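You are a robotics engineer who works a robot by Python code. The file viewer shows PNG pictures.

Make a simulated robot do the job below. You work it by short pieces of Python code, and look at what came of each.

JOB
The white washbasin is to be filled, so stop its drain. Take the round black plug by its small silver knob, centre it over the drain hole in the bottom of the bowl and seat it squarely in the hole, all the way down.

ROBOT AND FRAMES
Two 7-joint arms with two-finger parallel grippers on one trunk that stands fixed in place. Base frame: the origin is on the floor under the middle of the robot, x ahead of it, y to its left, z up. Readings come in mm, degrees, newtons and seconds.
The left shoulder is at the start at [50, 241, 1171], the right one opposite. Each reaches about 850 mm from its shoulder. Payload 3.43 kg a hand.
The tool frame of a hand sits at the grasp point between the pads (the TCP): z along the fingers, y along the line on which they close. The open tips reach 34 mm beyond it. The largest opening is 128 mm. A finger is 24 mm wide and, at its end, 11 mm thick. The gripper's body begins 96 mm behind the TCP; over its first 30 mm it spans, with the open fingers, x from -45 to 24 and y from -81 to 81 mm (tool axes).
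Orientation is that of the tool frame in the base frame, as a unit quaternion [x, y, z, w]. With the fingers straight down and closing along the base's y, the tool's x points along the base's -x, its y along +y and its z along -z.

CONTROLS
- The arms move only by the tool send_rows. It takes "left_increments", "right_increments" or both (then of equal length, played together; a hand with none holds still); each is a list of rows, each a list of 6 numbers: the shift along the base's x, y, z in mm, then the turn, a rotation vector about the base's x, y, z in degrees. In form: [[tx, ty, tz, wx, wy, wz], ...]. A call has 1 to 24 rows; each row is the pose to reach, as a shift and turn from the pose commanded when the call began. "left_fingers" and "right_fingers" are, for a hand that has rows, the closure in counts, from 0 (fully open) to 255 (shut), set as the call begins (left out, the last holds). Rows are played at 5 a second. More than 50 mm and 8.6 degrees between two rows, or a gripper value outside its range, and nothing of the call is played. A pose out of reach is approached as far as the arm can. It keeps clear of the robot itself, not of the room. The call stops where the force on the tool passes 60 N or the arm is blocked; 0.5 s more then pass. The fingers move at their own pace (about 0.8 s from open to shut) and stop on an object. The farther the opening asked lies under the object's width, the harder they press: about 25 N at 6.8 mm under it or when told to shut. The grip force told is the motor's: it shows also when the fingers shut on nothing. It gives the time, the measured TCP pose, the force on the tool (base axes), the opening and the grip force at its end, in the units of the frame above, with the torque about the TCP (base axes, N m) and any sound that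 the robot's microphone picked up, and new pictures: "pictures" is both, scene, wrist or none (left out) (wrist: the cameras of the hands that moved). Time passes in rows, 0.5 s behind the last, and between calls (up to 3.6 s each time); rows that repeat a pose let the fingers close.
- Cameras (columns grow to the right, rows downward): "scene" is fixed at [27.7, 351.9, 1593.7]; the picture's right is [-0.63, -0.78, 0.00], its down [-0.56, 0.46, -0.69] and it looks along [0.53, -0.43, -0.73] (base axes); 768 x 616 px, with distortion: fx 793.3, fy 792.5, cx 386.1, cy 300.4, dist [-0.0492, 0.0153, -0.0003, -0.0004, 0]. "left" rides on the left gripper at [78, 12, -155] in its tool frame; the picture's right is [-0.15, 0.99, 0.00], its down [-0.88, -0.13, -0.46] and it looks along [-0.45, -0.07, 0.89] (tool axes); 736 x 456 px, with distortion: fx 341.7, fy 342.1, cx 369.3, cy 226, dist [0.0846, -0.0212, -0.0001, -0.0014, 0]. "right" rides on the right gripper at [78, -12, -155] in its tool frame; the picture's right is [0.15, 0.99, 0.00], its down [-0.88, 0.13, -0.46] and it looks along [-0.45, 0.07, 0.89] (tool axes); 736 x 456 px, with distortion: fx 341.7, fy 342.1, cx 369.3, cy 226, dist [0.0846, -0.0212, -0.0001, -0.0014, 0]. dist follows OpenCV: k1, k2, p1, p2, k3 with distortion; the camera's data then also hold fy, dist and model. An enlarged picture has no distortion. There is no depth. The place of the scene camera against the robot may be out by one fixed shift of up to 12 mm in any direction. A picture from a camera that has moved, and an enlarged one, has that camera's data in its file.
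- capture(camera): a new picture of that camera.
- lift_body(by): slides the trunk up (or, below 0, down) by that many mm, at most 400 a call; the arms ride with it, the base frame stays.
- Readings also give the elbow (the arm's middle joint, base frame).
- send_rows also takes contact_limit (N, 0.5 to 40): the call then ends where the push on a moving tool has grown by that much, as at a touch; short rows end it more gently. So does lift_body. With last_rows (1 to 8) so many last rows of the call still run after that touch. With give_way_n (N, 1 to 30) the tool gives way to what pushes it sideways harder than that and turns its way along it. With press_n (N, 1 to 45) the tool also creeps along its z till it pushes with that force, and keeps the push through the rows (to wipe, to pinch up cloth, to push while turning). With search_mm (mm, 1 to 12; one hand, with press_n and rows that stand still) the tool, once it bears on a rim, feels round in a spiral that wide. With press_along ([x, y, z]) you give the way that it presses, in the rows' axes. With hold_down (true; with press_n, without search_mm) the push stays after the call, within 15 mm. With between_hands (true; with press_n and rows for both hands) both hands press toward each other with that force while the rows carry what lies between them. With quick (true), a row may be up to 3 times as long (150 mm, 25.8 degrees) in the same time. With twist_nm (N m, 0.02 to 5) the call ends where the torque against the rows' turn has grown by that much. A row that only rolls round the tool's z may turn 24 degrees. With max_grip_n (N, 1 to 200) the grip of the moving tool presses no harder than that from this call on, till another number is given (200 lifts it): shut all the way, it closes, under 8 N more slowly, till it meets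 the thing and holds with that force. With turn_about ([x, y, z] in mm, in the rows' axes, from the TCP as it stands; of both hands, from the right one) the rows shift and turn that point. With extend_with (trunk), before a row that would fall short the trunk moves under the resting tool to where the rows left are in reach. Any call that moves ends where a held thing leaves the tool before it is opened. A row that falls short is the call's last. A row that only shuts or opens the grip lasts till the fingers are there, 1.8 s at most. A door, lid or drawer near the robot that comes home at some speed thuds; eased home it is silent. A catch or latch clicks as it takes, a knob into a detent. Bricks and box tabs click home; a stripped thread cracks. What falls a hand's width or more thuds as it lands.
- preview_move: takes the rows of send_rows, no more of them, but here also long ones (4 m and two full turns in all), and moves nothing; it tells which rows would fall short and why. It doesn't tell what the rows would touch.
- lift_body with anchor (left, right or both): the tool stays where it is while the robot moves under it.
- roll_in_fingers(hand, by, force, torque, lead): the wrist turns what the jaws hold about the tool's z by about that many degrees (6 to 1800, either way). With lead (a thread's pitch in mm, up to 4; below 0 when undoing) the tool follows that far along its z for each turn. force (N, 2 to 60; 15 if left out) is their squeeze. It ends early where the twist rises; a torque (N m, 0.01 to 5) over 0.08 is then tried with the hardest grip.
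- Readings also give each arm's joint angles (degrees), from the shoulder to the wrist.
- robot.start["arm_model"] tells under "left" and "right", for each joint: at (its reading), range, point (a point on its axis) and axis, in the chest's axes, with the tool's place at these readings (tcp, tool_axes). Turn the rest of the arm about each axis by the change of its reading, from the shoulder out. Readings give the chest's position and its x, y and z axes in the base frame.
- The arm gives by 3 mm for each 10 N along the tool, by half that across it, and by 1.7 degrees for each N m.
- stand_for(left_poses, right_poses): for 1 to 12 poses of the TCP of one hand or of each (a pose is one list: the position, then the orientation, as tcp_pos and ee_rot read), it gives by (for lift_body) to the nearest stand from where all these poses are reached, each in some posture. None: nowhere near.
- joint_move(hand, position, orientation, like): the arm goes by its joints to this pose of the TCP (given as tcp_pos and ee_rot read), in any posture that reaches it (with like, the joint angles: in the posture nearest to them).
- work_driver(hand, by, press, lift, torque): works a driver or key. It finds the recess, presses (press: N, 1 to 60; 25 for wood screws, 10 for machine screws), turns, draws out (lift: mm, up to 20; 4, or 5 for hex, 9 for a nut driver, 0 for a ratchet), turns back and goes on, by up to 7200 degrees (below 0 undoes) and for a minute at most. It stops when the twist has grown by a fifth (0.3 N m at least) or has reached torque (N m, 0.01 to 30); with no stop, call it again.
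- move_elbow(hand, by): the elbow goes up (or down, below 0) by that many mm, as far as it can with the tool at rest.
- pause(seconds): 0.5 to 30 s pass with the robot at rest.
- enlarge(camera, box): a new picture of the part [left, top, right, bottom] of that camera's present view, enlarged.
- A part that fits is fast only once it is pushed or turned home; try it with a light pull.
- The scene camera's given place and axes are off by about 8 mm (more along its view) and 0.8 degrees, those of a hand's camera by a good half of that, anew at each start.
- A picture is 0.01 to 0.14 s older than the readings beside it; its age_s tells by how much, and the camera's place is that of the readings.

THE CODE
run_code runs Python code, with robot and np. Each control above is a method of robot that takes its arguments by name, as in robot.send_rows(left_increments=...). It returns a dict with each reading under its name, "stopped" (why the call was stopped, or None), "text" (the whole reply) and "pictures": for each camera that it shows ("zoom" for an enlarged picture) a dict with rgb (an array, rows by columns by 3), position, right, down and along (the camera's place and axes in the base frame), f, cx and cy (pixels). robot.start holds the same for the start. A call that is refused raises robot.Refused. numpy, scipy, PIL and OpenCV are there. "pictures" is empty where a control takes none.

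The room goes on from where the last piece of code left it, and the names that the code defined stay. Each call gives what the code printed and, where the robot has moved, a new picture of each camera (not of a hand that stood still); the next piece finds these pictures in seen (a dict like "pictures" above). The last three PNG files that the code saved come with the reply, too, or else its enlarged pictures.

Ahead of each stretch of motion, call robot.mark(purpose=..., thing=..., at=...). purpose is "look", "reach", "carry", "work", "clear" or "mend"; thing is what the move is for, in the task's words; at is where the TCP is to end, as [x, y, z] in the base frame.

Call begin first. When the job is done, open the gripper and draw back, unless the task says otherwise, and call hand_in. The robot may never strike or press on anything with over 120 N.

Request:
begin()

```text
The code runs in /workdir/runs/start0.
time: 0.0
left_tcp_pos: [402.5, 249.2, 1182.1]
left_ee_rot: [-0.001, 1.0, 0.0, 0.0]
left_wrist_force: [0.0, 0.2, 0.5]
left_moment: [0.02, -0.01, 0.01]
left_width: 128.2
left_grasp_force: 0.1
left_joint angles: [-30.5, 136.1, 56.2, 98.0, 130.5, -97.1, 44.1]
left_elbow: [180.2, 443.1, 1367.5]
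right_tcp_pos: [353.3, -117.5, 1173.0]
right_ee_rot: [0.001, 1.0, 0.001, -0.001]
right_wrist_force: [-0.6, -0.6, -0.2]
right_moment: [0.03, -0.01, 0.01]
right_width: 128.2
right_grasp_force: 0.1
right_joint angles: [115.2, 31.8, -74.1, 104.4, -60.1, 111.1, -98.6]
right_elbow: [293.7, -385.9, 1292.1]
trunk travel left (down, up): [-342.0, 59.0]
chest position: [0.8, -0.7, 1170.5]
chest axes: [[1.0, -0.0002, 0.0], [0.0002, 1.0, 0.0], [0.0, 0.0, 1.0]]
at 0 s; pictures: scene, right, left
```

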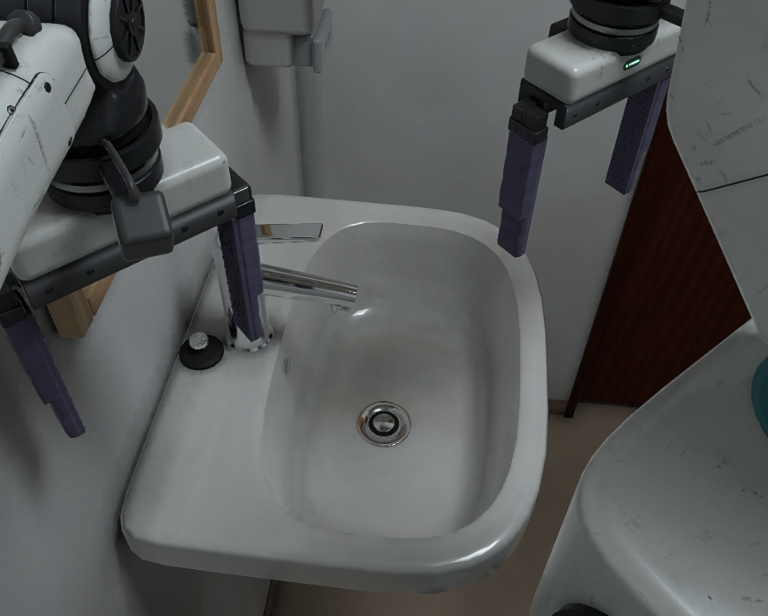

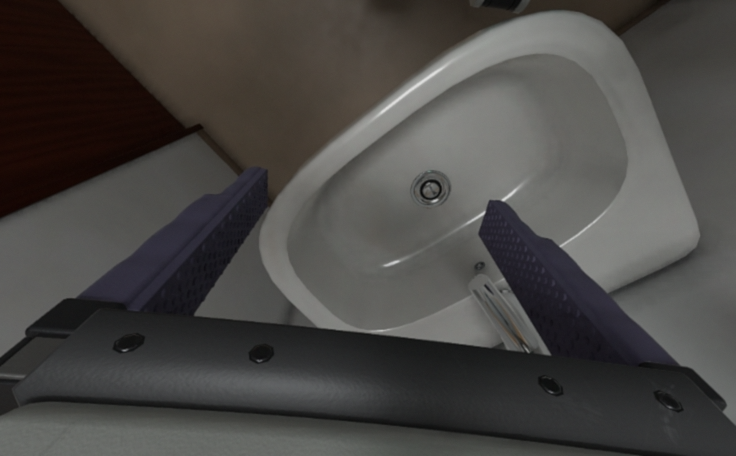

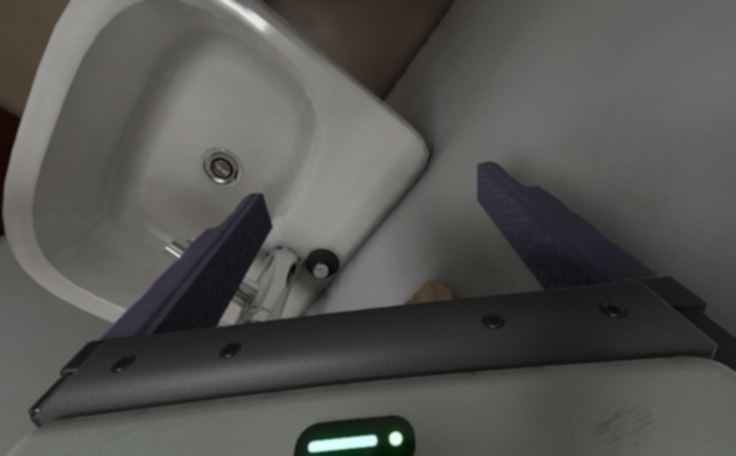

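```python
import numpy as np, cv2
from PIL import Image
S=robot.start
print(S.keys())
for k,v in S['pictures'].items():
    print(k,{a:(b if a!='rgb' else b.shape) for a,b in v.items()})
print(S['arm_model'])
z1=robot.enlarge(camera='scene',box=[150,290,290,400])
z2=robot.enlarge(camera='scene',box=[320,370,450,475])
z3=robot.enlarge(camera='left',box=[260,220,380,300])
for z in (z1,z2,z3):
    print({a:(b if a!='rgb' else b.shape) for a,b in z['pictures']['zoom'].items()})
```

```text
dict_keys(['stopped', 'text', 'time', 'left_tcp_pos', 'left_ee_rot', 'left_wrist_force', 'left_moment', 'left_width', 'left_grasp_force', 'left_joint angles', 'left_elbow', 'right_tcp_pos', 'right_ee_rot', 'right_wrist_force', 'right_moment', 'right_width', 'right_grasp_force', 'right_joint angles', 'right_elbow', 'trunk travel left (down, up)', 'chest position', 'chest axes', 'pictures', 'arm_model'])
scene {'position': array([  27.7,  351.9, 1593.7]), 'right': array([-0.631 , -0.7758,  0.    ]), 'down': array([-0.5638,  0.4586, -0.6869]), 'along': array([ 0.5329, -0.4334, -0.7268]), 'f': 793.3, 'cx': 386.1, 'cy': 300.4, 'fy': 792.5, 'dist': array([-0.0492,  0.0153, -0.0003, -0.0004,  0.    ]), 'model': 'radial', 'age_s': 0.124, 'rgb': (616, 768, 3)}
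right {'position': array([ 277.2, -128.9, 1328.7]), 'right': array([-0.1461,  0.9893,  0.0014]), 'down': array([0.8807, 0.1295, 0.4557]), 'along': array([ 0.4506,  0.0677, -0.8901]), 'f': 341.7, 'cx': 369.3, 'cy': 226.0, 'fy': 342.1, 'dist': array([ 0.0846, -0.0212, -0.0001, -0.0014,  0.    ]), 'model': 'radial', 'age_s': 0.128, 'rgb': (456, 736, 3)}
left {'position': array([ 324.2,  261. , 1336.2]), 'right': array([ 1.456e-01,  9.894e-01, -5.000e-04]), 'down': array([ 0.8807, -0.1294,  0.4556]), 'along': array([ 0.4507, -0.0668, -0.8901]), 'f': 341.7, 'cx': 369.3, 'cy': 226.0, 'fy': 342.1, 'dist': array([ 0.0846, -0.0212, -0.0001, -0.0014,  0.    ]), 'model': 'radial', 'age_s': 0.127, 'rgb': (456, 736, 3)}
{'left': {'at': [-30.55, 136.12, 56.21, 98.0, 130.49, -97.14, 44.1], 'range': [[-66.0, 170.0], [-23.0, 147.0], [-147.0, 147.0], [2.0, 144.0], [-164.0, 164.0], [-115.0, 115.0], [-172.0, 172.0]], 'point': [[50.0, 176.8, 0.0], [50.0, 241.2, 0.0], [84.1, 305.6, 57.7], [179.0, 444.1, 196.7], [256.9, 389.9, 221.6], [402.4, 249.2, 247.1], [402.4, 249.2, 192.1]], 'axis': [[0.0, -1.0, 0.0], [0.8612, 0.0, -0.5083], [-0.3664, -0.6932, -0.6207], [0.5198, 0.4009, -0.7544], [-0.7133, 0.6896, -0.125], [-0.6951, -0.719, -0.0001], [-0.0006, 0.0004, 1.0]], 'slides': [False, False, False, False, False, False, False], 'tcp': [402.5, 249.1, 11.1], 'tool_axes': [[-1.0, -0.0012, -0.0006], [-0.0012, 1.0, -0.0004], [0.0006, -0.0004, -1.0]]}, 'right': {'at': [115.16, 31.76, -74.05, 104.4, -60.07, 111.06, -98.56], 'range': [[-66.0, 170.0], [-23.0, 147.0], [-147.0, 147.0], [2.0, 144.0], [-164.0, 164.0], [-115.0, 115.0], [-172.0, 172.0]], 'point': [[50.0, -176.7, 0.0], [50.0, -241.1, 0.0], [121.6, -290.1, 33.6], [295.4, -388.0, 121.3], [325.4, -305.5, 165.2], [353.7, -117.3, 238.5], [353.7, -117.3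, 183.5]], 'axis': [[0.0, -1.0, 0.0], [0.4252, 0.0, -0.9051], [0.7696, -0.5264, 0.3615], [-0.5397, -0.2336, 0.8088], [0.1392, 0.9227, 0.3594], [-0.9888, 0.1491, 0.0001], [-0.0001, 0.0001, -1.0]], 'slides': [False, False, False, False, False, False, False], 'tcp': [353.7, -117.3, 2.5], 'tool_axes': [[-1.0, 0.0003, 0.0001], [0.0003, 1.0, 0.0001], [-0.0001, 0.0001, -1.0]]}}
{'position': array([  27.7,  351.9, 1593.7]), 'right': array([-0.631 , -0.7758,  0.    ]), 'down': array([-0.5638,  0.4586, -0.6869]), 'along': array([ 0.5329, -0.4334, -0.7268]), 'f': 4319.1, 'cx': 1291.5, 'cy': 62.7, 'age_s': 0.124, 'rgb': (614, 768, 3)}
{'position': array([  27.7,  351.9, 1593.7]), 'right': array([-0.631 , -0.7758,  0.    ]), 'down': array([-0.5638,  0.4586, -0.6869]), 'along': array([ 0.5329, -0.4334, -0.7268]), 'f': 4615.3, 'cx': 390.3, 'cy': -405.8, 'age_s': 0.124, 'rgb': (614, 768, 3)}
{'position': array([ 324.2,  261. , 1336.2]), 'right': array([ 1.456e-01,  9.894e-01, -5.000e-04]), 'down': array([ 0.8807, -0.1294,  0.4556]), 'along': array([ 0.4507, -0.0668, -0.8901]), 'f': 1949.6, 'cx': 646.2, 'cy': 34.0, 'age_s': 0.127, 'rgb': (454, 736, 3)}
at 0 s; pictures: 002_zoom.png, 003_zoom.png, 004_zoom.png
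```

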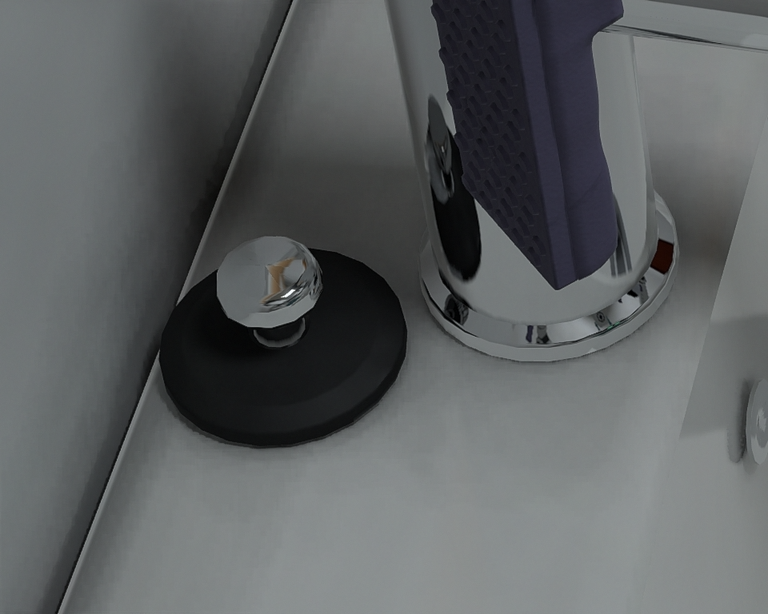

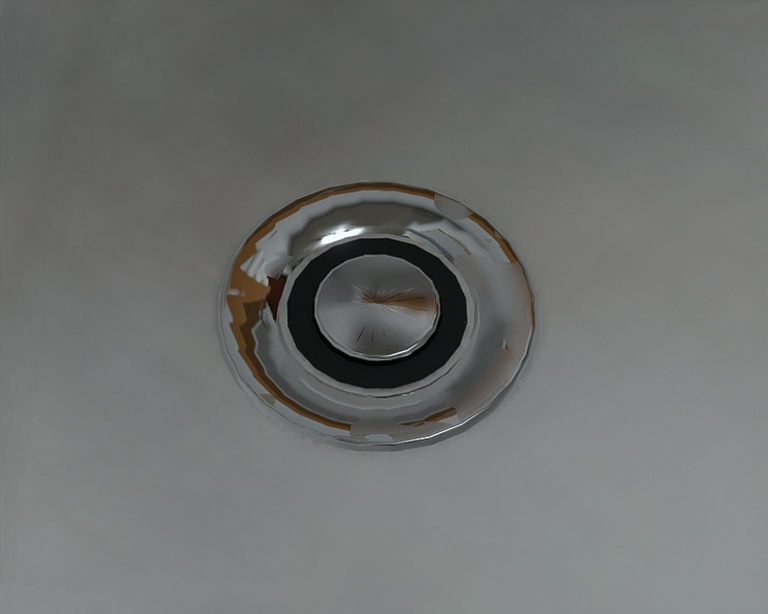

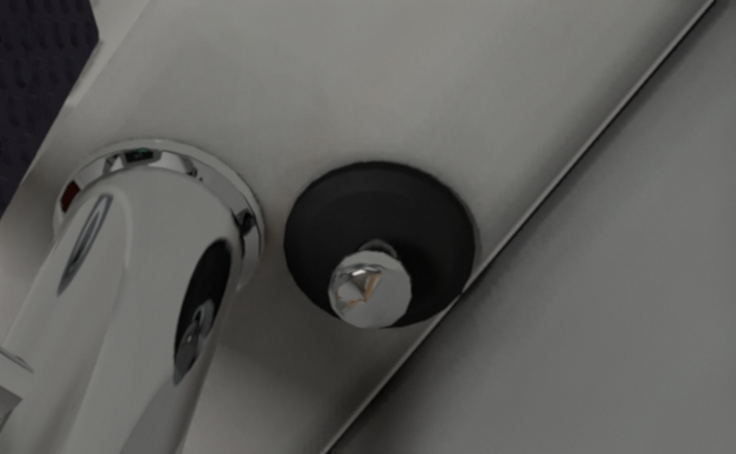

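```python
def ray(p,u,v):
    if 'dist' in p:
        K=np.array([[p['f'],0,p['cx']],[0,p.get('fy',p['f']),p['cy']],[0,0,1]])
        x,y=cv2.undistortPoints(np.array([[[u,v]]],float),K,np.array(p['dist']))[0,0]
    else:
        x,y=(u-p['cx'])/p['f'],(v-p['cy'])/p['f']
    d=x*p['right']+y*p['down']+p['along']
    return np.array(p['position'],float),d/np.linalg.norm(d)
def tri(*rs):
    A=np.zeros((3,3));b=np.zeros(3)
    for o,d in rs:
        M=np.eye(3)-np.outer(d,d);A+=M;b+=M@o
    X=np.linalg.solve(A,b)
    return X,[round(float(np.linalg.norm(np.cross(X-o,d))),1) for o,d in rs]
def onz(r,z):
    o,d=r;return o+d*(z-o[2])/d[2]
def proj(p,X):
    X=np.atleast_2d(np.array(X,float))-p['position']
    c=np.stack([X@p['right'],X@p['down'],X@p['along']],1)
    if 'dist' in p:
        K=np.array([[p['f'],0,p['cx']],[0,p.get('fy',p['f']),p['cy']],[0,0,1]])
        return cv2.projectPoints(c,np.zeros(3),np.zeros(3),K,np.array(p['dist']))[0][:,0]
    return np.stack([p['cx']+p['f']*c[:,0]/c[:,2],p['cy']+p['f']*c[:,1]/c[:,2]],1)
np.set_printoptions(precision=1,suppress=True)
Z1,Z2,Z3=[z['pictures']['zoom'] for z in (z1,z2,z3)]
P=S['pictures']
print('knob top',tri(ray(Z1,267,278),ray(Z3,371,291)))
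print('plug disc',tri(ray(Z1,284,345),ray(Z3,380,245)))
print('drain',tri(ray(Z2,377,312),ray(P['left'],222,167),ray(P['right'],431,188)))
z4=robot.enlarge(camera='left',box=[162,130,282,205])
z5=robot.enlarge(camera='right',box=[371,150,491,225])
z6=robot.enlarge(camera='scene',box=[130,150,410,375])
Z4,Z5,Z6=[z['pictures']['zoom'] for z in (z4,z5,z6)]
```

```text
knob top (array([569.1, 162.7, 964.2]), [1.8, 1.8])
plug disc (array([571.3, 161.7, 941.5]), [2.1, 2.1])
drain (array([460.3,   2.8, 792. ]), [3.4, 2.8, 3.2])
at 0 s; pictures: 005_zoom.png, 006_zoom.png, 007_zoom.png
```

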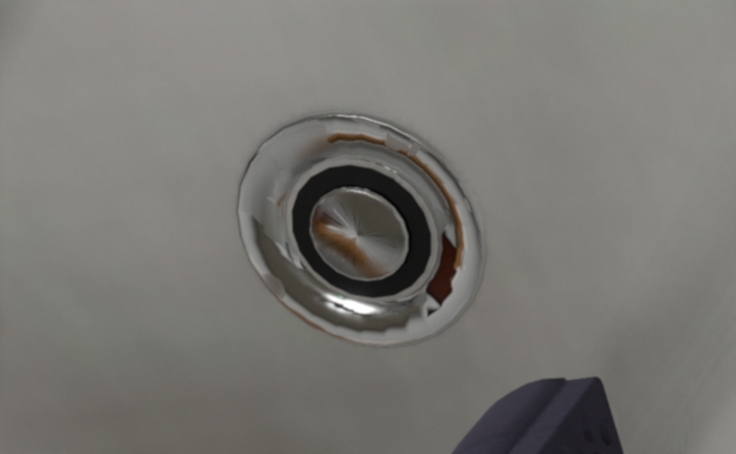

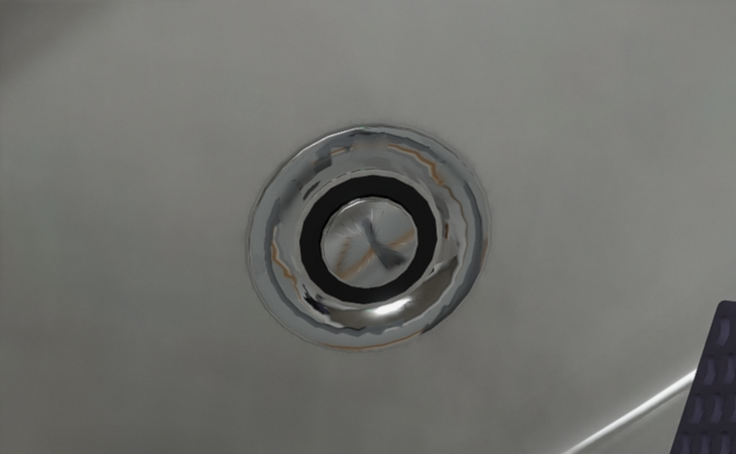

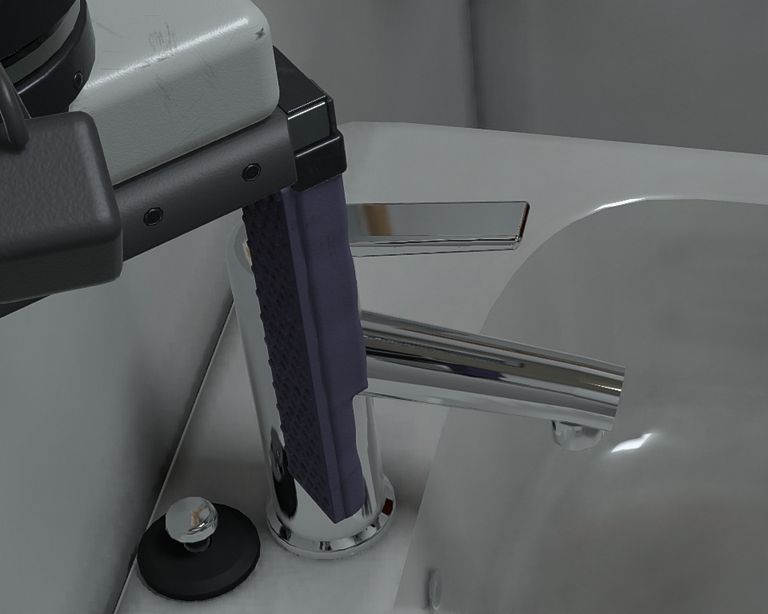

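```python
print('drain',tri(ray(Z2,377,312),ray(Z4,362,231),ray(Z5,368,239)))
print('drain hands',tri(ray(Z4,362,231),ray(Z5,368,239)))
zl=938
w=[onz(ray(Z1,*p),zl) for p in [(295,0),(58,612)]]+[onz(ray(Z3,*p),zl) for p in [(715,0),(325,452)]]+[onz(ray(P['scene'],*p),zl) for p in [(122,515)]]
print(np.array(w))
print('tap base', onz(ray(Z1,550,262),zl+3), onz(ray(Z3,160,230),zl+3))
print('tap base edge', onz(ray(Z1,420,265),zl),onz(ray(Z1,680,255),zl))
print('plug edges',onz(ray(Z1,160,350),zl+3),onz(ray(Z1,408,335),zl+3))
print('knob edges',onz(ray(Z1,217,283),962),onz(ray(Z1,323,280),962))
print('drain rings',[np.linalg.norm(onz(ray(Z2,a,312),792)-onz(ray(Z2,b,312),792)) for a,b in [(220,536),(277,477),(287,467),(314,440)]])
z7=robot.enlarge(camera='left',box=[140,200,360,340])
z8=robot.enlarge(camera='right',box=[420,240,600,360])
z9=robot.enlarge(camera='scene',box=[0,0,430,345])
Z7,Z8,Z9=[z['pictures']['zoom'] for z in (z7,z8,z9)]
```

```text
drain (array([461.8,   2.5, 792. ]), [4.4, 3.1, 4.3])
drain hands (array([461.6,   1.8, 798.5]), [2.4, 2.4])
[[655.8 113.1 938. ]
 [544.3 228.3 938. ]
 [519.5 247.9 938. ]
 [633.5 131.6 938. ]
 [451.3 317.7 938. ]]
tap base [557.1 111.8 941. ] [559.6 108.1 941. ]
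tap base edge [575.3 131.3 938. ] [544.7  89.5 938. ]
plug edges [585.9 183.2 941. ] [558.6 143.6 941. ]
knob edges [575.9 172.  962. ] [563.7 155.8 962. ]
drain rings [np.float64(65.84624172472998), np.float64(41.67483653463918), np.float64(37.50735288117529), np.float64(26.255147016822736)]
at 0 s; pictures: 008_zoom.png, 009_zoom.png, 010_zoom.png
```

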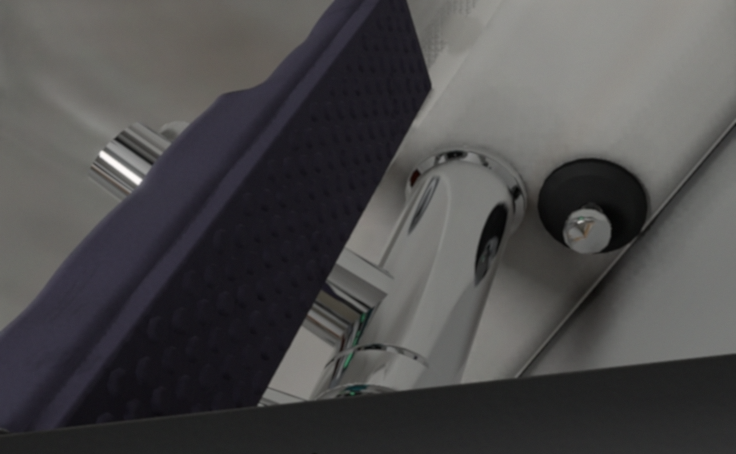

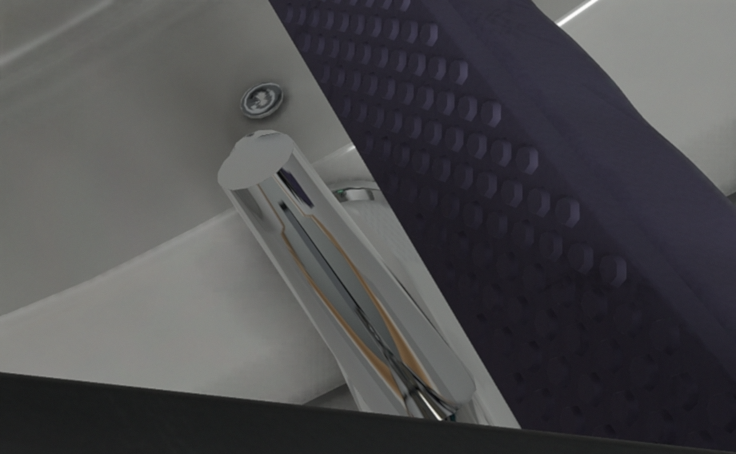

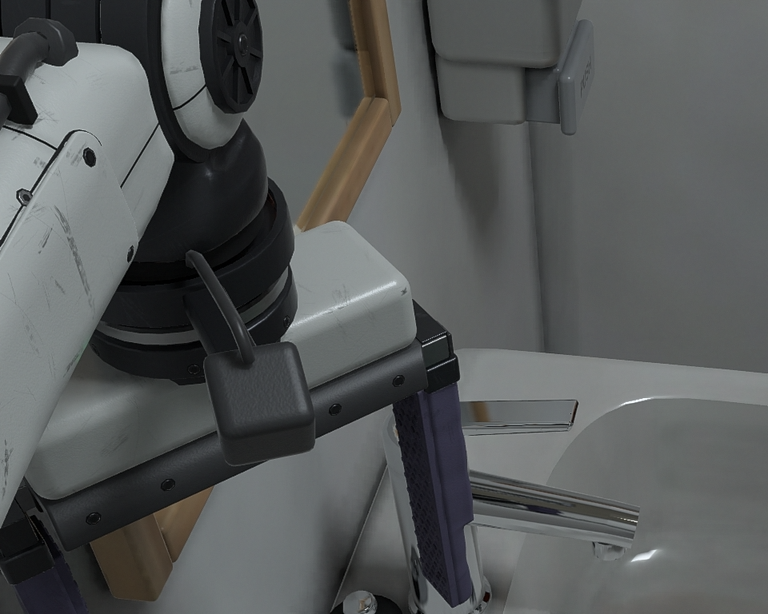

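```python
print('spout tip',tri(ray(Z6,620,398),ray(Z8,255,162),ray(Z7,112,150)))
print('spout tip',tri(ray(Z6,620,398),ray(Z8,255,162)))
za=robot.enlarge(camera='scene',box=[440,0,768,270])
zb=robot.enlarge(camera='scene',box=[0,170,340,445])
zc=robot.enlarge(camera='scene',box=[195,200,375,345])
ZA,ZB,ZC=[z['pictures']['zoom'] for z in (za,zb,zc)]
```

```text
spout tip (array([ 482.2,   24. , 1014.1]), [4.3, 5.6, 1.3])
spout tip (array([ 483.3,   24.1, 1013.7]), [4.9, 4.9])
at 0 s; pictures: 011_zoom.png, 012_zoom.png, 013_zoom.png
```

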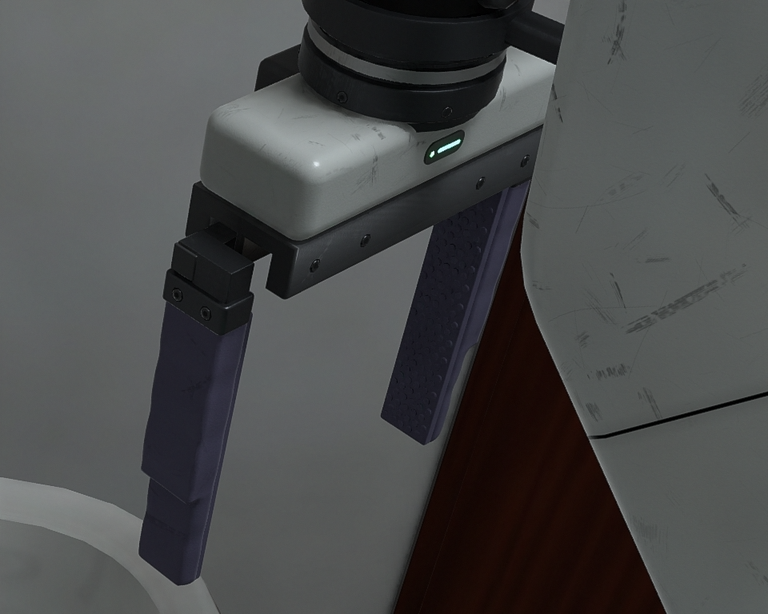

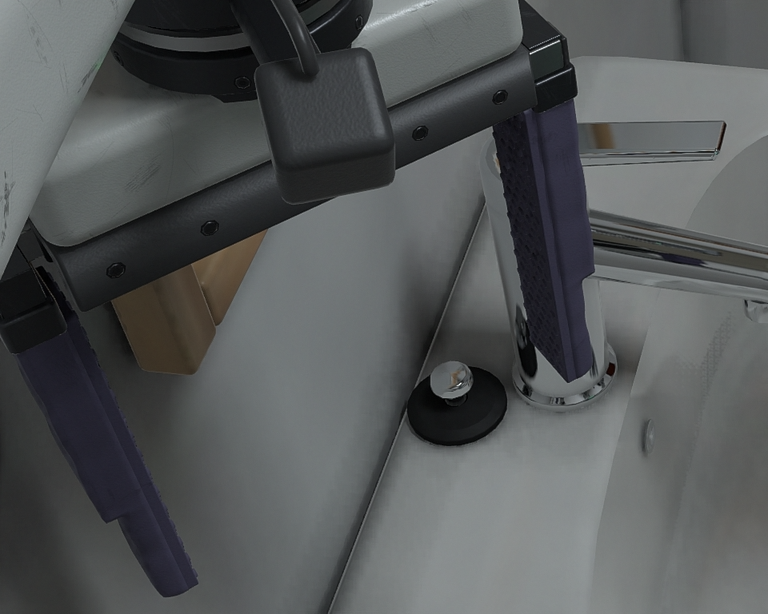

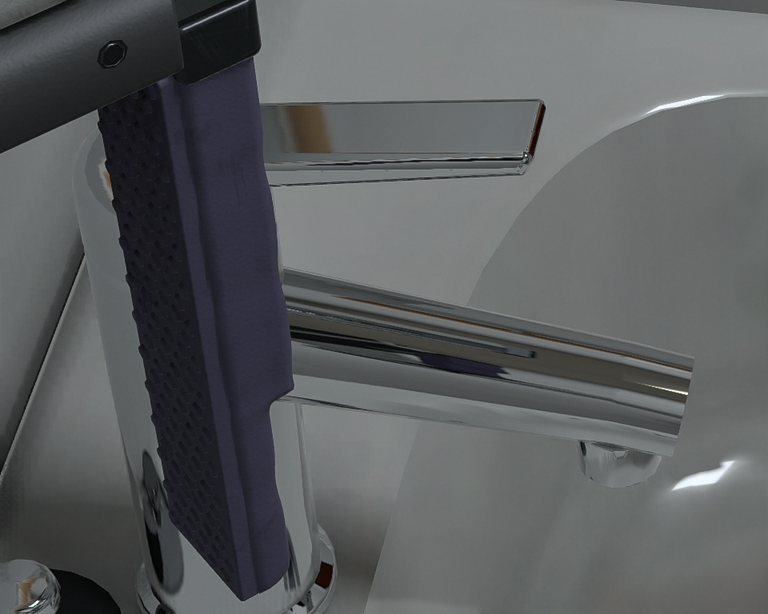

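```python
from scipy.spatial.transform import Rotation as Rot
t=np.array([-0.703,0.711,0]);t/=np.linalg.norm(t)
n=np.array([-t[1],t[0],0]); up=np.array([0,0,1.])
O=np.array([570,162,0.])
W=np.array([n,t,up])
def wf(X): return (np.array(X)-O)@W.T
def onplane(r,p0,nn):
    o,d=r;return o+d*((p0-o)@nn)/(d@nn)
tapb=np.array([557.1,111.8,941])
print(n,t,wf(tapb),wf(np.array(w)))
for nm,p in [('lever tip',(535,128)),('lever mid',(268,132)),('tap top back',(75,175)),('spout tip',(683,405)),('spout root',(290,335)),('aerator',(620,480))]:
    X=onplane(ray(ZC,*p),tapb,t);print(nm,X,wf(X))
print('spout tri',wf([482.2,24,1014]),'drain',wf([461.7,2.3,795]))
X=tri(ray(ZB,193,374),ray(P['left'],433,279));print('mirror corner',X,wf(X[0]))
X=tri(ray(ZB,142,370),ray(P['left'],452,292));print('mirror corner wall',X,wf(X[0]))
print(wf(onplane(ray(ZB,142,370),O-28*n,n)), wf(onplane(ray(Z9,393,125),O-0*n,n)))
# gripper body from right hand seen in scene
tr=np.array(S['right_tcp_pos']);tl=np.array(S['left_tcp_pos'])
Rr=Rot.from_quat(S['right_ee_rot']).as_matrix();Rl=Rot.from_quat(S['left_ee_rot']).as_matrix()
def tf(X,T,R): return (np.array(X)-T)@R
for nm,p in [('tip a',(182,585)),('tip b',(198,578)),('rail low',(285,297)),('rail top',(298,243)),('white top',(318,168)),('carr',(222,335)),('carr top',(230,275)),('far tip',(425,444)),('step',(187,502))]:
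    xx=12 if nm[:3] in('tip','car','far','ste') else 24
    print(nm,tf(onplane(ray(ZA,*p),tr+Rr[:,0]*xx,Rr[:,0]),tr,Rr))
for nm,p in [('tip a',(568,381)),('tip b',(590,368)),('tip c',(165,597)),('tip d',(198,583)),('rail low',(537,108)),('rail low2',(80,312)),('white top',(520,0))]:
    xx=12 if nm[:3] in('tip','car','far') else 24
    print(nm,tf(onplane(ray(ZB,*p),tl+Rl[:,0]*xx,Rl[:,0]),tl,Rl))
# basin outline
for p in [(122,520),(140,550),(440,575),(530,500),(546,400),(535,280),(470,215),(260,197),(265,430),(290,510),(420,538),(515,440),(517,300),(440,228),(330,240)]:
    X=onz(ray(P['scene'],*p),938);print(p,X,wf(X))
```

```text
[-0.7 -0.7  0. ] [-0.7  0.7  0. ] [ 44.5 -26.6 941. ] [[-26.6 -95.1 938. ]
 [-28.3  65.2 938. ]
 [-24.5  96.6 938. ]
 [-23.8 -66.3 938. ]
 [-25.1 194.2 938. ]]
lever tip [ 494.9   50.3 1103.9] [ 131.9  -26.6 1103.9]
lever mid [ 538.    92.9 1097. ] [  71.4  -26.6 1097. ]
tap top back [ 571.3  125.8 1079.4] [  24.5  -26.6 1079.4]
spout tip [ 473.3   28.9 1019.3] [ 162.4  -26.6 1019.3]
spout root [ 539.7   94.6 1032.7] [  68.9  -26.6 1032.7]
aerator [484.9  40.4 991. ] [146.1 -26.6 991. ]
spout tri [ 159.5  -36.4 1014. ] drain [189.3 -37.4 795. ]
mirror corner (array([ 468.3,  284.4, 1145.3]), [1.2, 1.2]) [ -13.7  158.5 1145.3]
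mirror corner wall (array([ 483. ,  296.9, 1143.1]), [1.2, 1.2]) [ -33.   157.  1143.1]
[ -28.   164.3 1153.2] [   0.  -195.9 1166.2]
tip a [12.  69.2 49.5]
tip b [12.  60.1 51.2]
rail low [ 24.   55.4 -82. ]
rail top [  24.   54. -102.]
white top [  24.    51.1 -128. ]
carr [ 12.   69.8 -66.7]
carr top [ 12.   70.8 -90.7]
far tip [ 12.  -77.5  54.6]
step [12.  74.2  4.9]
tip a [ 12.  -62.3  41. ]
tip b [ 12.  -71.2  40.7]
tip c [12.  80.3 35.5]
tip d [12.  70.3 37.5]
rail low [ 24.  -63.1 -88.1]
rail low2 [ 24.   68.3 -93.2]
white top [  24.   -63.8 -125.5]
(122, 520) [446.7 320.  938. ] [-23.4 199.1 938. ]
(140, 550) [410.1 320.8 938. ] [  2.1 225.4 938. ]
(440, 575) [226.6 130.3 938. ] [266.5 218.9 938. ]
(530, 500) [228.   17.9 938. ] [344.5 138.  938. ]
(546, 400) [297.1 -77.3 938. ] [362.3  21.7 938. ]
(535, 280) [ 424.2 -194.7  938. ] [ 354.5 -151.1  938. ]
(470, 215) [ 557.  -215.7  938. ] [ 274.8 -259.5  938. ]
(260, 197) [755.5 -28.8 938. ] [   2.2 -266.1  938. ]
(265, 430) [447.2 164.8 938. ] [ 85.4  88.3 938. ]
(290, 510) [359.3 195.2 938. ] [126.4 171.7 938. ]
(420, 538) [263.6 121.2 938. ] [246.6 186.4 938. ]
(515, 440) [283.1 -18.3 938. ] [330.7  73.5 938. ]
(517, 300) [ 414.8 -155.2  938. ] [ 333.4 -116.5  938. ]
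(440, 228) [ 562.5 -169.6  938. ] [ 238.5 -230.5  938. ]
(330, 240) [631.  -50.1 938. ] [ 105.8 -193.7  938. ]
at 0 s; pictures: none, as the robot has not moved
```

```python
def box(x0,x1,y0,y1,z0,z1,s=8):
    g=[np.linspace(a,b,max(2,int(abs(b-a)/s)+1)) for a,b in((x0,x1),(y0,y1),(z0,z1))]
    return np.array(np.meshgrid(*g)).reshape(3,-1).T
def grip_pts(op,side=1):
    h=op/2
    f=np.vstack([box(-12,12,s*h,s*(h+11),-10,34) for s in(1,-1)]+[box(-13,13,s*h,s*(h+17),-96,-10) for s in(1,-1)])
    b=np.vstack([box(-24,24,-68,68,-148,-96),box(-47,-24,-35,35,-150,-96)])
    ang=np.linspace(0,2*np.pi,24,endpoint=False)
    c=np.vstack([np.stack([r*np.cos(ang),r*np.sin(ang),0*ang+z],1) for z,r in[(-148,40),(-170,42),(-195,42),(-215,55),(-236,60),(-260,55),(-280,40)]])
    cam=box(58,102,12*side-18,12*side+18,-190,-145)
    return dict(f=f,b=b,c=c,cam=cam)
def seg(p,a,b):
    a=np.array(a,float);b=np.array(b,float);u=np.clip((p-a)@(b-a)/((b-a)@(b-a)),0,1)
    return np.linalg.norm(p-a-u[:,None]*(b-a),axis=1)
def clear(X):
    p=wf(X)
    wall=p[:,0]+27
    mir=np.hypot(np.maximum(p[:,0]+5,0),np.maximum(1140-p[:,2],0))
    tap=np.hypot(np.maximum(np.hypot(p[:,0]-45,p[:,1]+28)-23,0),np.maximum(p[:,2]-1100,0))
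    lev=seg(p,(45,-28,1092),(132,-31,1104))-12
    sp=seg(p,(45,-28,1036),(160,-33,1017))-14
    return dict(wall=wall.min(),mir=mir.min(),tap=tap.min(),lev=lev.min(),sp=sp.min())
def ori(psi,th):
    psi,th=np.radians([psi,th])
    l=np.cos(psi)*n+np.sin(psi)*t
    z=-(np.sin(th)*l+np.cos(th)*up); x=np.cos(th)*l-np.sin(th)*up
    return np.stack([x,np.cross(z,x),z],1)
K=np.array([570,162,959.])
for th in(15,20,25,30,35):
    for psi in(20,30,45,55,65,75):
        R=ori(psi,th);T=K-R[:,2]*26
        g=grip_pts(40)
        cf=clear(g['f']@R.T+T);cb=clear(np.vstack([g['b'],g['c'],g['cam']])@R.T+T)
        print(th,psi,'fing',{k:int(v) for k,v in cf.items() if k in('wall','tap')},'body',{k:int(v) for k,v in cb.items()})
print(wf(onz(ray(P['scene'],560,415),0)),wf(onz(ray(P['left'],455,0),0)),wf(onz(ray(P['left'],385,98),0)))
```

```text
15 20 fing {'wall': 3, 'tap': 0} body {'wall': 2, 'mir': 0, 'tap': 0, 'lev': -10, 'sp': 24}
15 30 fing {'wall': 0, 'tap': 0} body {'wall': -2, 'mir': 0, 'tap': 0, 'lev': -10, 'sp': 25}
15 45 fing {'wall': -4, 'tap': 0} body {'wall': -15, 'mir': 0, 'tap': 0, 'lev': -11, 'sp': 30}
15 55 fing {'wall': -6, 'tap': 0} body {'wall': -23, 'mir': 0, 'tap': 0, 'lev': -8, 'sp': 32}
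15 65 fing {'wall': -7, 'tap': 0} body {'wall': -31, 'mir': 0, 'tap': 0, 'lev': -1, 'sp': 35}
15 75 fing {'wall': -9, 'tap': 0} body {'wall': -36, 'mir': 0, 'tap': 0, 'lev': 4, 'sp': 38}
20 20 fing {'wall': 3, 'tap': 0} body {'wall': 12, 'mir': 8, 'tap': 0, 'lev': -11, 'sp': 20}
20 30 fing {'wall': 0, 'tap': 0} body {'wall': 7, 'mir': 1, 'tap': 0, 'lev': -9, 'sp': 22}
20 45 fing {'wall': -4, 'tap': 0} body {'wall': -7, 'mir': 0, 'tap': 0, 'lev': -8, 'sp': 29}
20 55 fing {'wall': -6, 'tap': 0} body {'wall': -17, 'mir': 0, 'tap': 0, 'lev': -2, 'sp': 34}
20 65 fing {'wall': -7, 'tap': 0} body {'wall': -26, 'mir': 0, 'tap': 0, 'lev': 6, 'sp': 38}
20 75 fing {'wall': -8, 'tap': 0} body {'wall': -33, 'mir': 0, 'tap': 0, 'lev': 8, 'sp': 43}
25 20 fing {'wall': 3, 'tap': 0} body {'wall': 23, 'mir': 21, 'tap': 0, 'lev': -10, 'sp': 16}
25 30 fing {'wall': 0, 'tap': 0} body {'wall': 17, 'mir': 15, 'tap': 0, 'lev': -9, 'sp': 18}
25 45 fing {'wall': -5, 'tap': 0} body {'wall': 0, 'mir': 3, 'tap': 0, 'lev': -4, 'sp': 29}
25 55 fing {'wall': -6, 'tap': 0} body {'wall': -11, 'mir': 1, 'tap': 0, 'lev': 7, 'sp': 35}
25 65 fing {'wall': -7, 'tap': 0} body {'wall': -22, 'mir': 0, 'tap': 0, 'lev': 11, 'sp': 41}
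25 75 fing {'wall': -7, 'tap': 0} body {'wall': -30, 'mir': 0, 'tap': 5, 'lev': 17, 'sp': 46}
30 20 fing {'wall': 2, 'tap': 0} body {'wall': 34, 'mir': 35, 'tap': 0, 'lev': -10, 'sp': 11}
30 30 fing {'wall': 0, 'tap': 0} body {'wall': 27, 'mir': 27, 'tap': 0, 'lev': -9, 'sp': 14}
30 45 fing {'wall': -5, 'tap': 0} body {'wall': 7, 'mir': 14, 'tap': 0, 'lev': 4, 'sp': 29}
30 55 fing {'wall': -6, 'tap': 0} body {'wall': -5, 'mir': 6, 'tap': 1, 'lev': 13, 'sp': 37}
30 65 fing {'wall': -7, 'tap': 0} body {'wall': -17, 'mir': 2, 'tap': 8, 'lev': 20, 'sp': 44}
30 75 fing {'wall': -6, 'tap': 0} body {'wall': -28, 'mir': 0, 'tap': 16, 'lev': 27, 'sp': 51}
35 20 fing {'wall': 2, 'tap': 0} body {'wall': 44, 'mir': 48, 'tap': 0, 'lev': -11, 'sp': 5}
35 30 fing {'wall': 0, 'tap': 0} body {'wall': 36, 'mir': 40, 'tap': 0, 'lev': -6, 'sp': 11}
35 45 fing {'wall': -5, 'tap': 0} body {'wall': 14, 'mir': 26, 'tap': 2, 'lev': 14, 'sp': 29}
35 55 fing {'wall': -6, 'tap': 0} body {'wall': 0, 'mir': 15, 'tap': 10, 'lev': 22, 'sp': 39}
35 65 fing {'wall': -7, 'tap': 0} body {'wall': -13, 'mir': 9, 'tap': 18, 'lev': 30, 'sp': 48}
35 75 fing {'wall': -6, 'tap': 0} body {'wall': -25, 'mir': 0, 'tap': 26, 'lev': 37, 'sp': 56}
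[ 552.8 -644.     0. ] [-37.3 510.2   0. ] [-36.1 150.    0. ]
at 0 s; pictures: none, as the robot has not moved
```

```python
def show(p,name,curves=(),gam=0.6,crop=None,sc=1):
    im=(255*(p['rgb']/255.)**gam).astype(np.uint8)
    x0=y0=0
    if crop: x0,y0,x1,y1=crop; im=im[y0:y1,x0:x1]
    im=cv2.resize(im,None,fx=sc,fy=sc,interpolation=cv2.INTER_CUBIC)
    for c,col in curves:
        for u,v in proj(p,c):
            cv2.circle(im,(int(round((u-x0+.5)*sc-.5)),int(round((v-y0+.5)*sc-.5))),1,col,-1)
    Image.fromarray(im).save(name)
show(Z1,'a.png',crop=(130,200,450,470),sc=3,gam=0.45)
show(Z3,'b.png',crop=(30,110,520,370),sc=2,gam=0.45)
show(Z1,'c.png',crop=(400,130,720,400),sc=3)
```

```text
at 0 s; pictures: a.png, b.png, c.png
```

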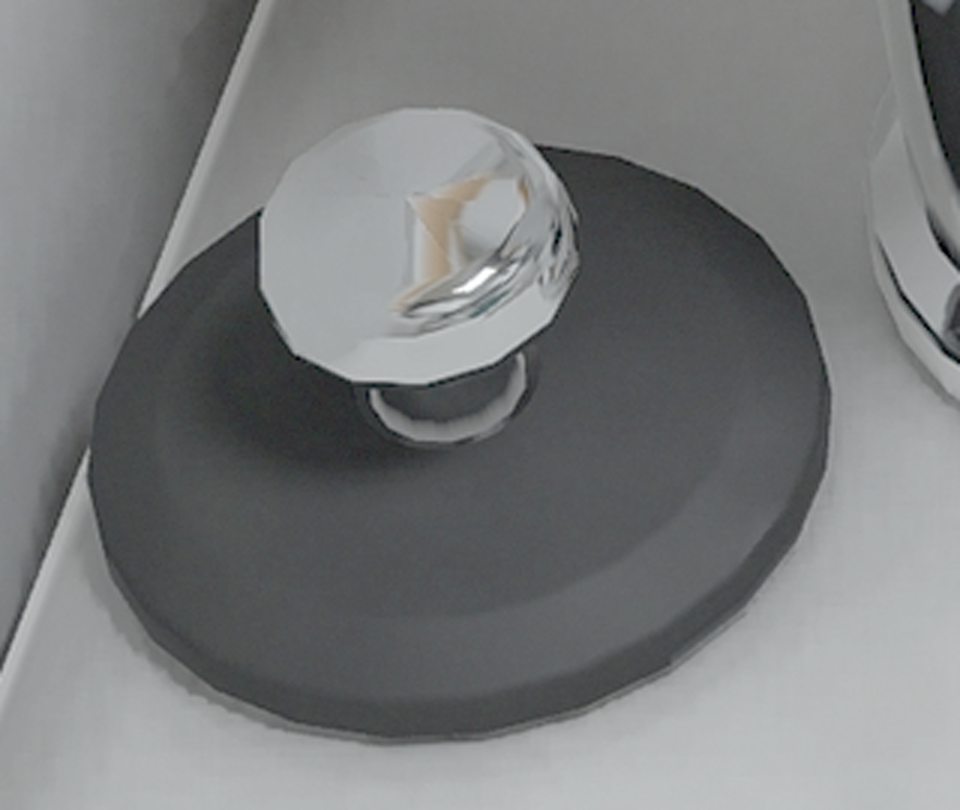

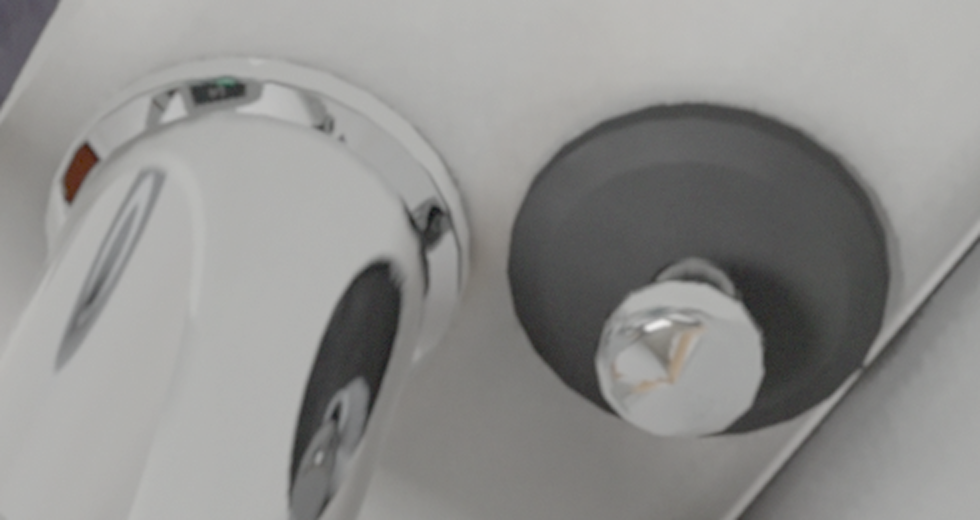

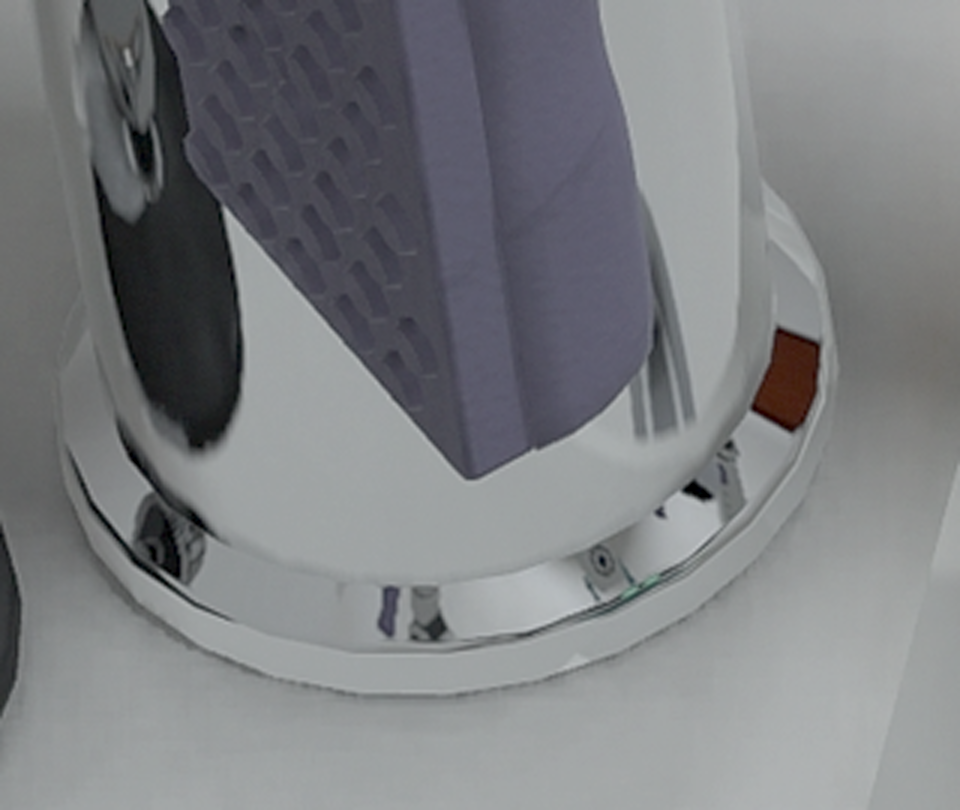

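```python
from scipy.optimize import least_squares
def uc(pts,x0,y0,sc): return [((u+.5)/sc-.5+x0,(v+.5)/sc-.5+y0) for u,v in pts]
pl1=uc([(90,470),(110,570),(215,690),(380,738),(570,712),(750,600),(828,440),(805,295),(700,190),(560,146),(190,258),(135,320)],130,200,3)
pl3=uc([(508,265),(530,190),(600,122),(700,102),(790,127),(870,205),(889,275),(860,365),(790,420),(735,435),(570,385),(525,325)],30,110,2)
kn1=uc([(260,260),(295,352),(425,386),(545,325),(579,250),(540,150),(430,108),(330,130),(268,195)],130,200,3)
kn3=uc([(597,360),(620,305),(680,281),(742,302),(764,360),(745,412),(680,437),(620,415)],30,110,2)
tb1=uc([(70,490),(120,585),(230,660),(400,695),(560,675),(700,605),(790,510),(832,410)],400,130,3)
tb3=uc([(48,205),(85,125),(160,72),(250,57),(340,80),(420,140),(465,220)],30,110,2)
def fitc(obs,x0):
    def f(x):
        return np.concatenate([[np.linalg.norm(onz(ray(p,*q),x[2])[:2]-x[:2])-x[3] for q in pts] for p,pts in obs])
    r=least_squares(f,x0);return r.x,np.abs(r.fun).mean()
def fit1(p,pts,z):
    Q=np.array([onz(ray(p,*q),z)[:2] for q in pts])
    r=least_squares(lambda x:np.linalg.norm(Q-x[:2],axis=1)-x[2],[*Q.mean(0),20]);return np.array([*r.x[:2],z]),r.x[2],np.abs(r.fun).mean()
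for nm,a,b,z in(('plug',pl1,pl3,941),('knob',kn1,kn3,961),('tapbase',tb1,tb3,935)):
    c1=fit1(Z1,a,z);c3=fit1(Z3,b,z)
    X=tri(ray(Z1,*proj(Z1,c1[0])[0]),ray(Z3,*proj(Z3,c3[0])[0]))
    print(nm,wf(c1[0]),c1[1:],wf(c3[0]),c3[1:],wf(X[0]),X[1])
print('apex',wf(tri(ray(Z1,*uc([(415,195)],130,200,3)[0]),ray(Z3,*uc([(675,380)],30,110,2)[0]))[0]))
for z in(930,934,938):
    print(z,wf(np.array([onz(ray(Z1,*p),z) for p in uc([(260,0),(0,672)],130,200,3)]+[onz(ray(Z3,*p),z) for p in uc([(980,240),(735,520)],30,110,2)])))
zd=robot.enlarge(camera='left',box=[180,170,300,260]);ze=robot.enlarge(camera='left',box=[455,145,585,235])
ZD,ZE=[z['pictures']['zoom'] for z in (zd,ze)]
def fingerlines(T,R,op):
    L=[]
    for s in(1,-1):
        for x in(12,-12):
            for y in(op/2,op/2+11):
                L+= [[x,s*y,z] for z in np.arange(-20,34.1,2)]
        L+=[[x,s*op/2,34] for x in np.arange(-12,12.1,1)]
    return np.array(L)@R.T+T
show(ZD,'a.png',[(fingerlines(tl,Rl,128.2),(255,255,0))]);show(ZE,'b.png',[(fingerlines(tl,Rl,128.2),(255,255,0))]);show(ZB,'c.png',[(fingerlines(tl,Rl,128.2),(255,255,0))])
```

```text
plug [ -2.6  -0.  941. ] (np.float64(24.63547121553305), np.float64(0.5256179966195397)) [  0.5  -3.1 941. ] (np.float64(23.352901923632082), np.float64(0.40051576458900967)) [ -1.3  -2.  940.4] [2.2, 2.2]
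knob [ -1.9   0.6 961. ] (np.float64(11.123506331829603), np.float64(0.6117476472587481)) [  1.   -2.1 961. ] (np.float64(10.399546686493116), np.float64(0.5231196413477484)) [ -0.3  -0.5 961.4] [1.9, 1.9]
tapbase [ 42.7 -31.4 935. ] (np.float64(25.64324388052509), np.float64(0.09514204056395092)) [ 44.5 -35.  935. ] (np.float64(25.381403180871438), np.float64(0.1844271963570436)) [ 43.6 -33.  935.3] [1.9, 1.9]
apex [  0.5   0.4 967.2]
930 [[-30.9 -45.  930. ]
 [-31.5  14.1 930. ]
 [-27.3  14.8 930. ]
 [-26.8 -38.9 930. ]]
934 [[-29.2 -41.6 934. ]
 [-29.8  17.1 934. ]
 [-26.   17.  934. ]
 [-25.5 -36.1 934. ]]
938 [[-27.5 -38.2 938. ]
 [-28.1  20.1 938. ]
 [-24.7  19.3 938. ]
 [-24.2 -33.3 938. ]]
at 0 s; pictures: a.png, b.png, c.png
```

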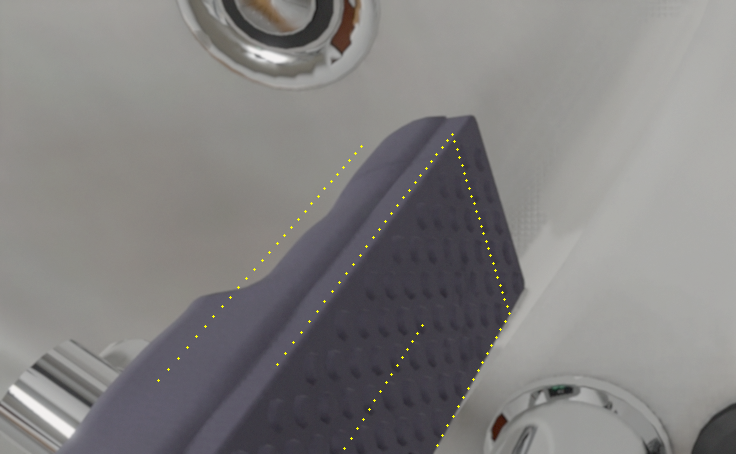

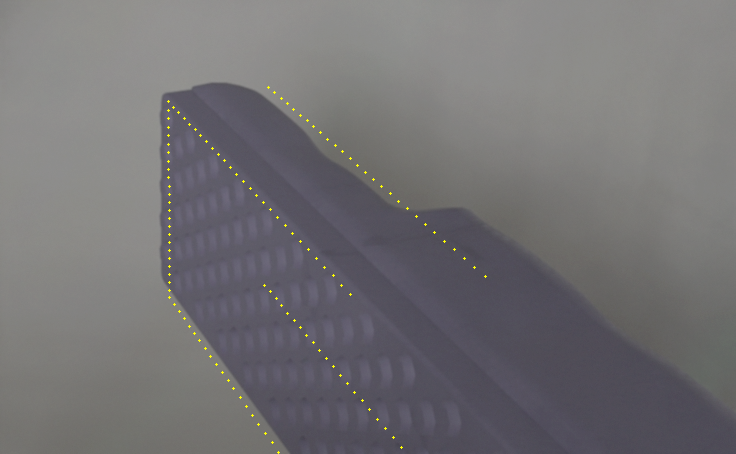

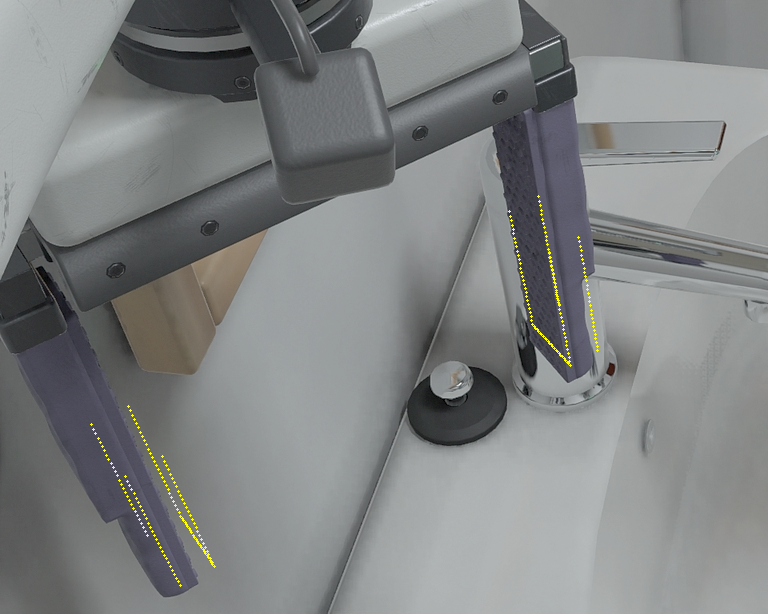

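```python
zf=robot.enlarge(camera='right',box=[180,150,300,230]);zg=robot.enlarge(camera='right',box=[455,180,575,260])
ZF,ZG=[z['pictures']['zoom'] for z in (zf,zg)]
show(ZF,'a.png',[(fingerlines(tr,Rr,128.2),(255,255,0))]);show(ZG,'b.png',[(fingerlines(tr,Rr,128.2),(255,255,0))]);show(ZA,'c.png',[(fingerlines(tr,Rr,128.2),(255,255,0))])
```

```text
at 0 s; pictures: a.png, b.png, c.png
```

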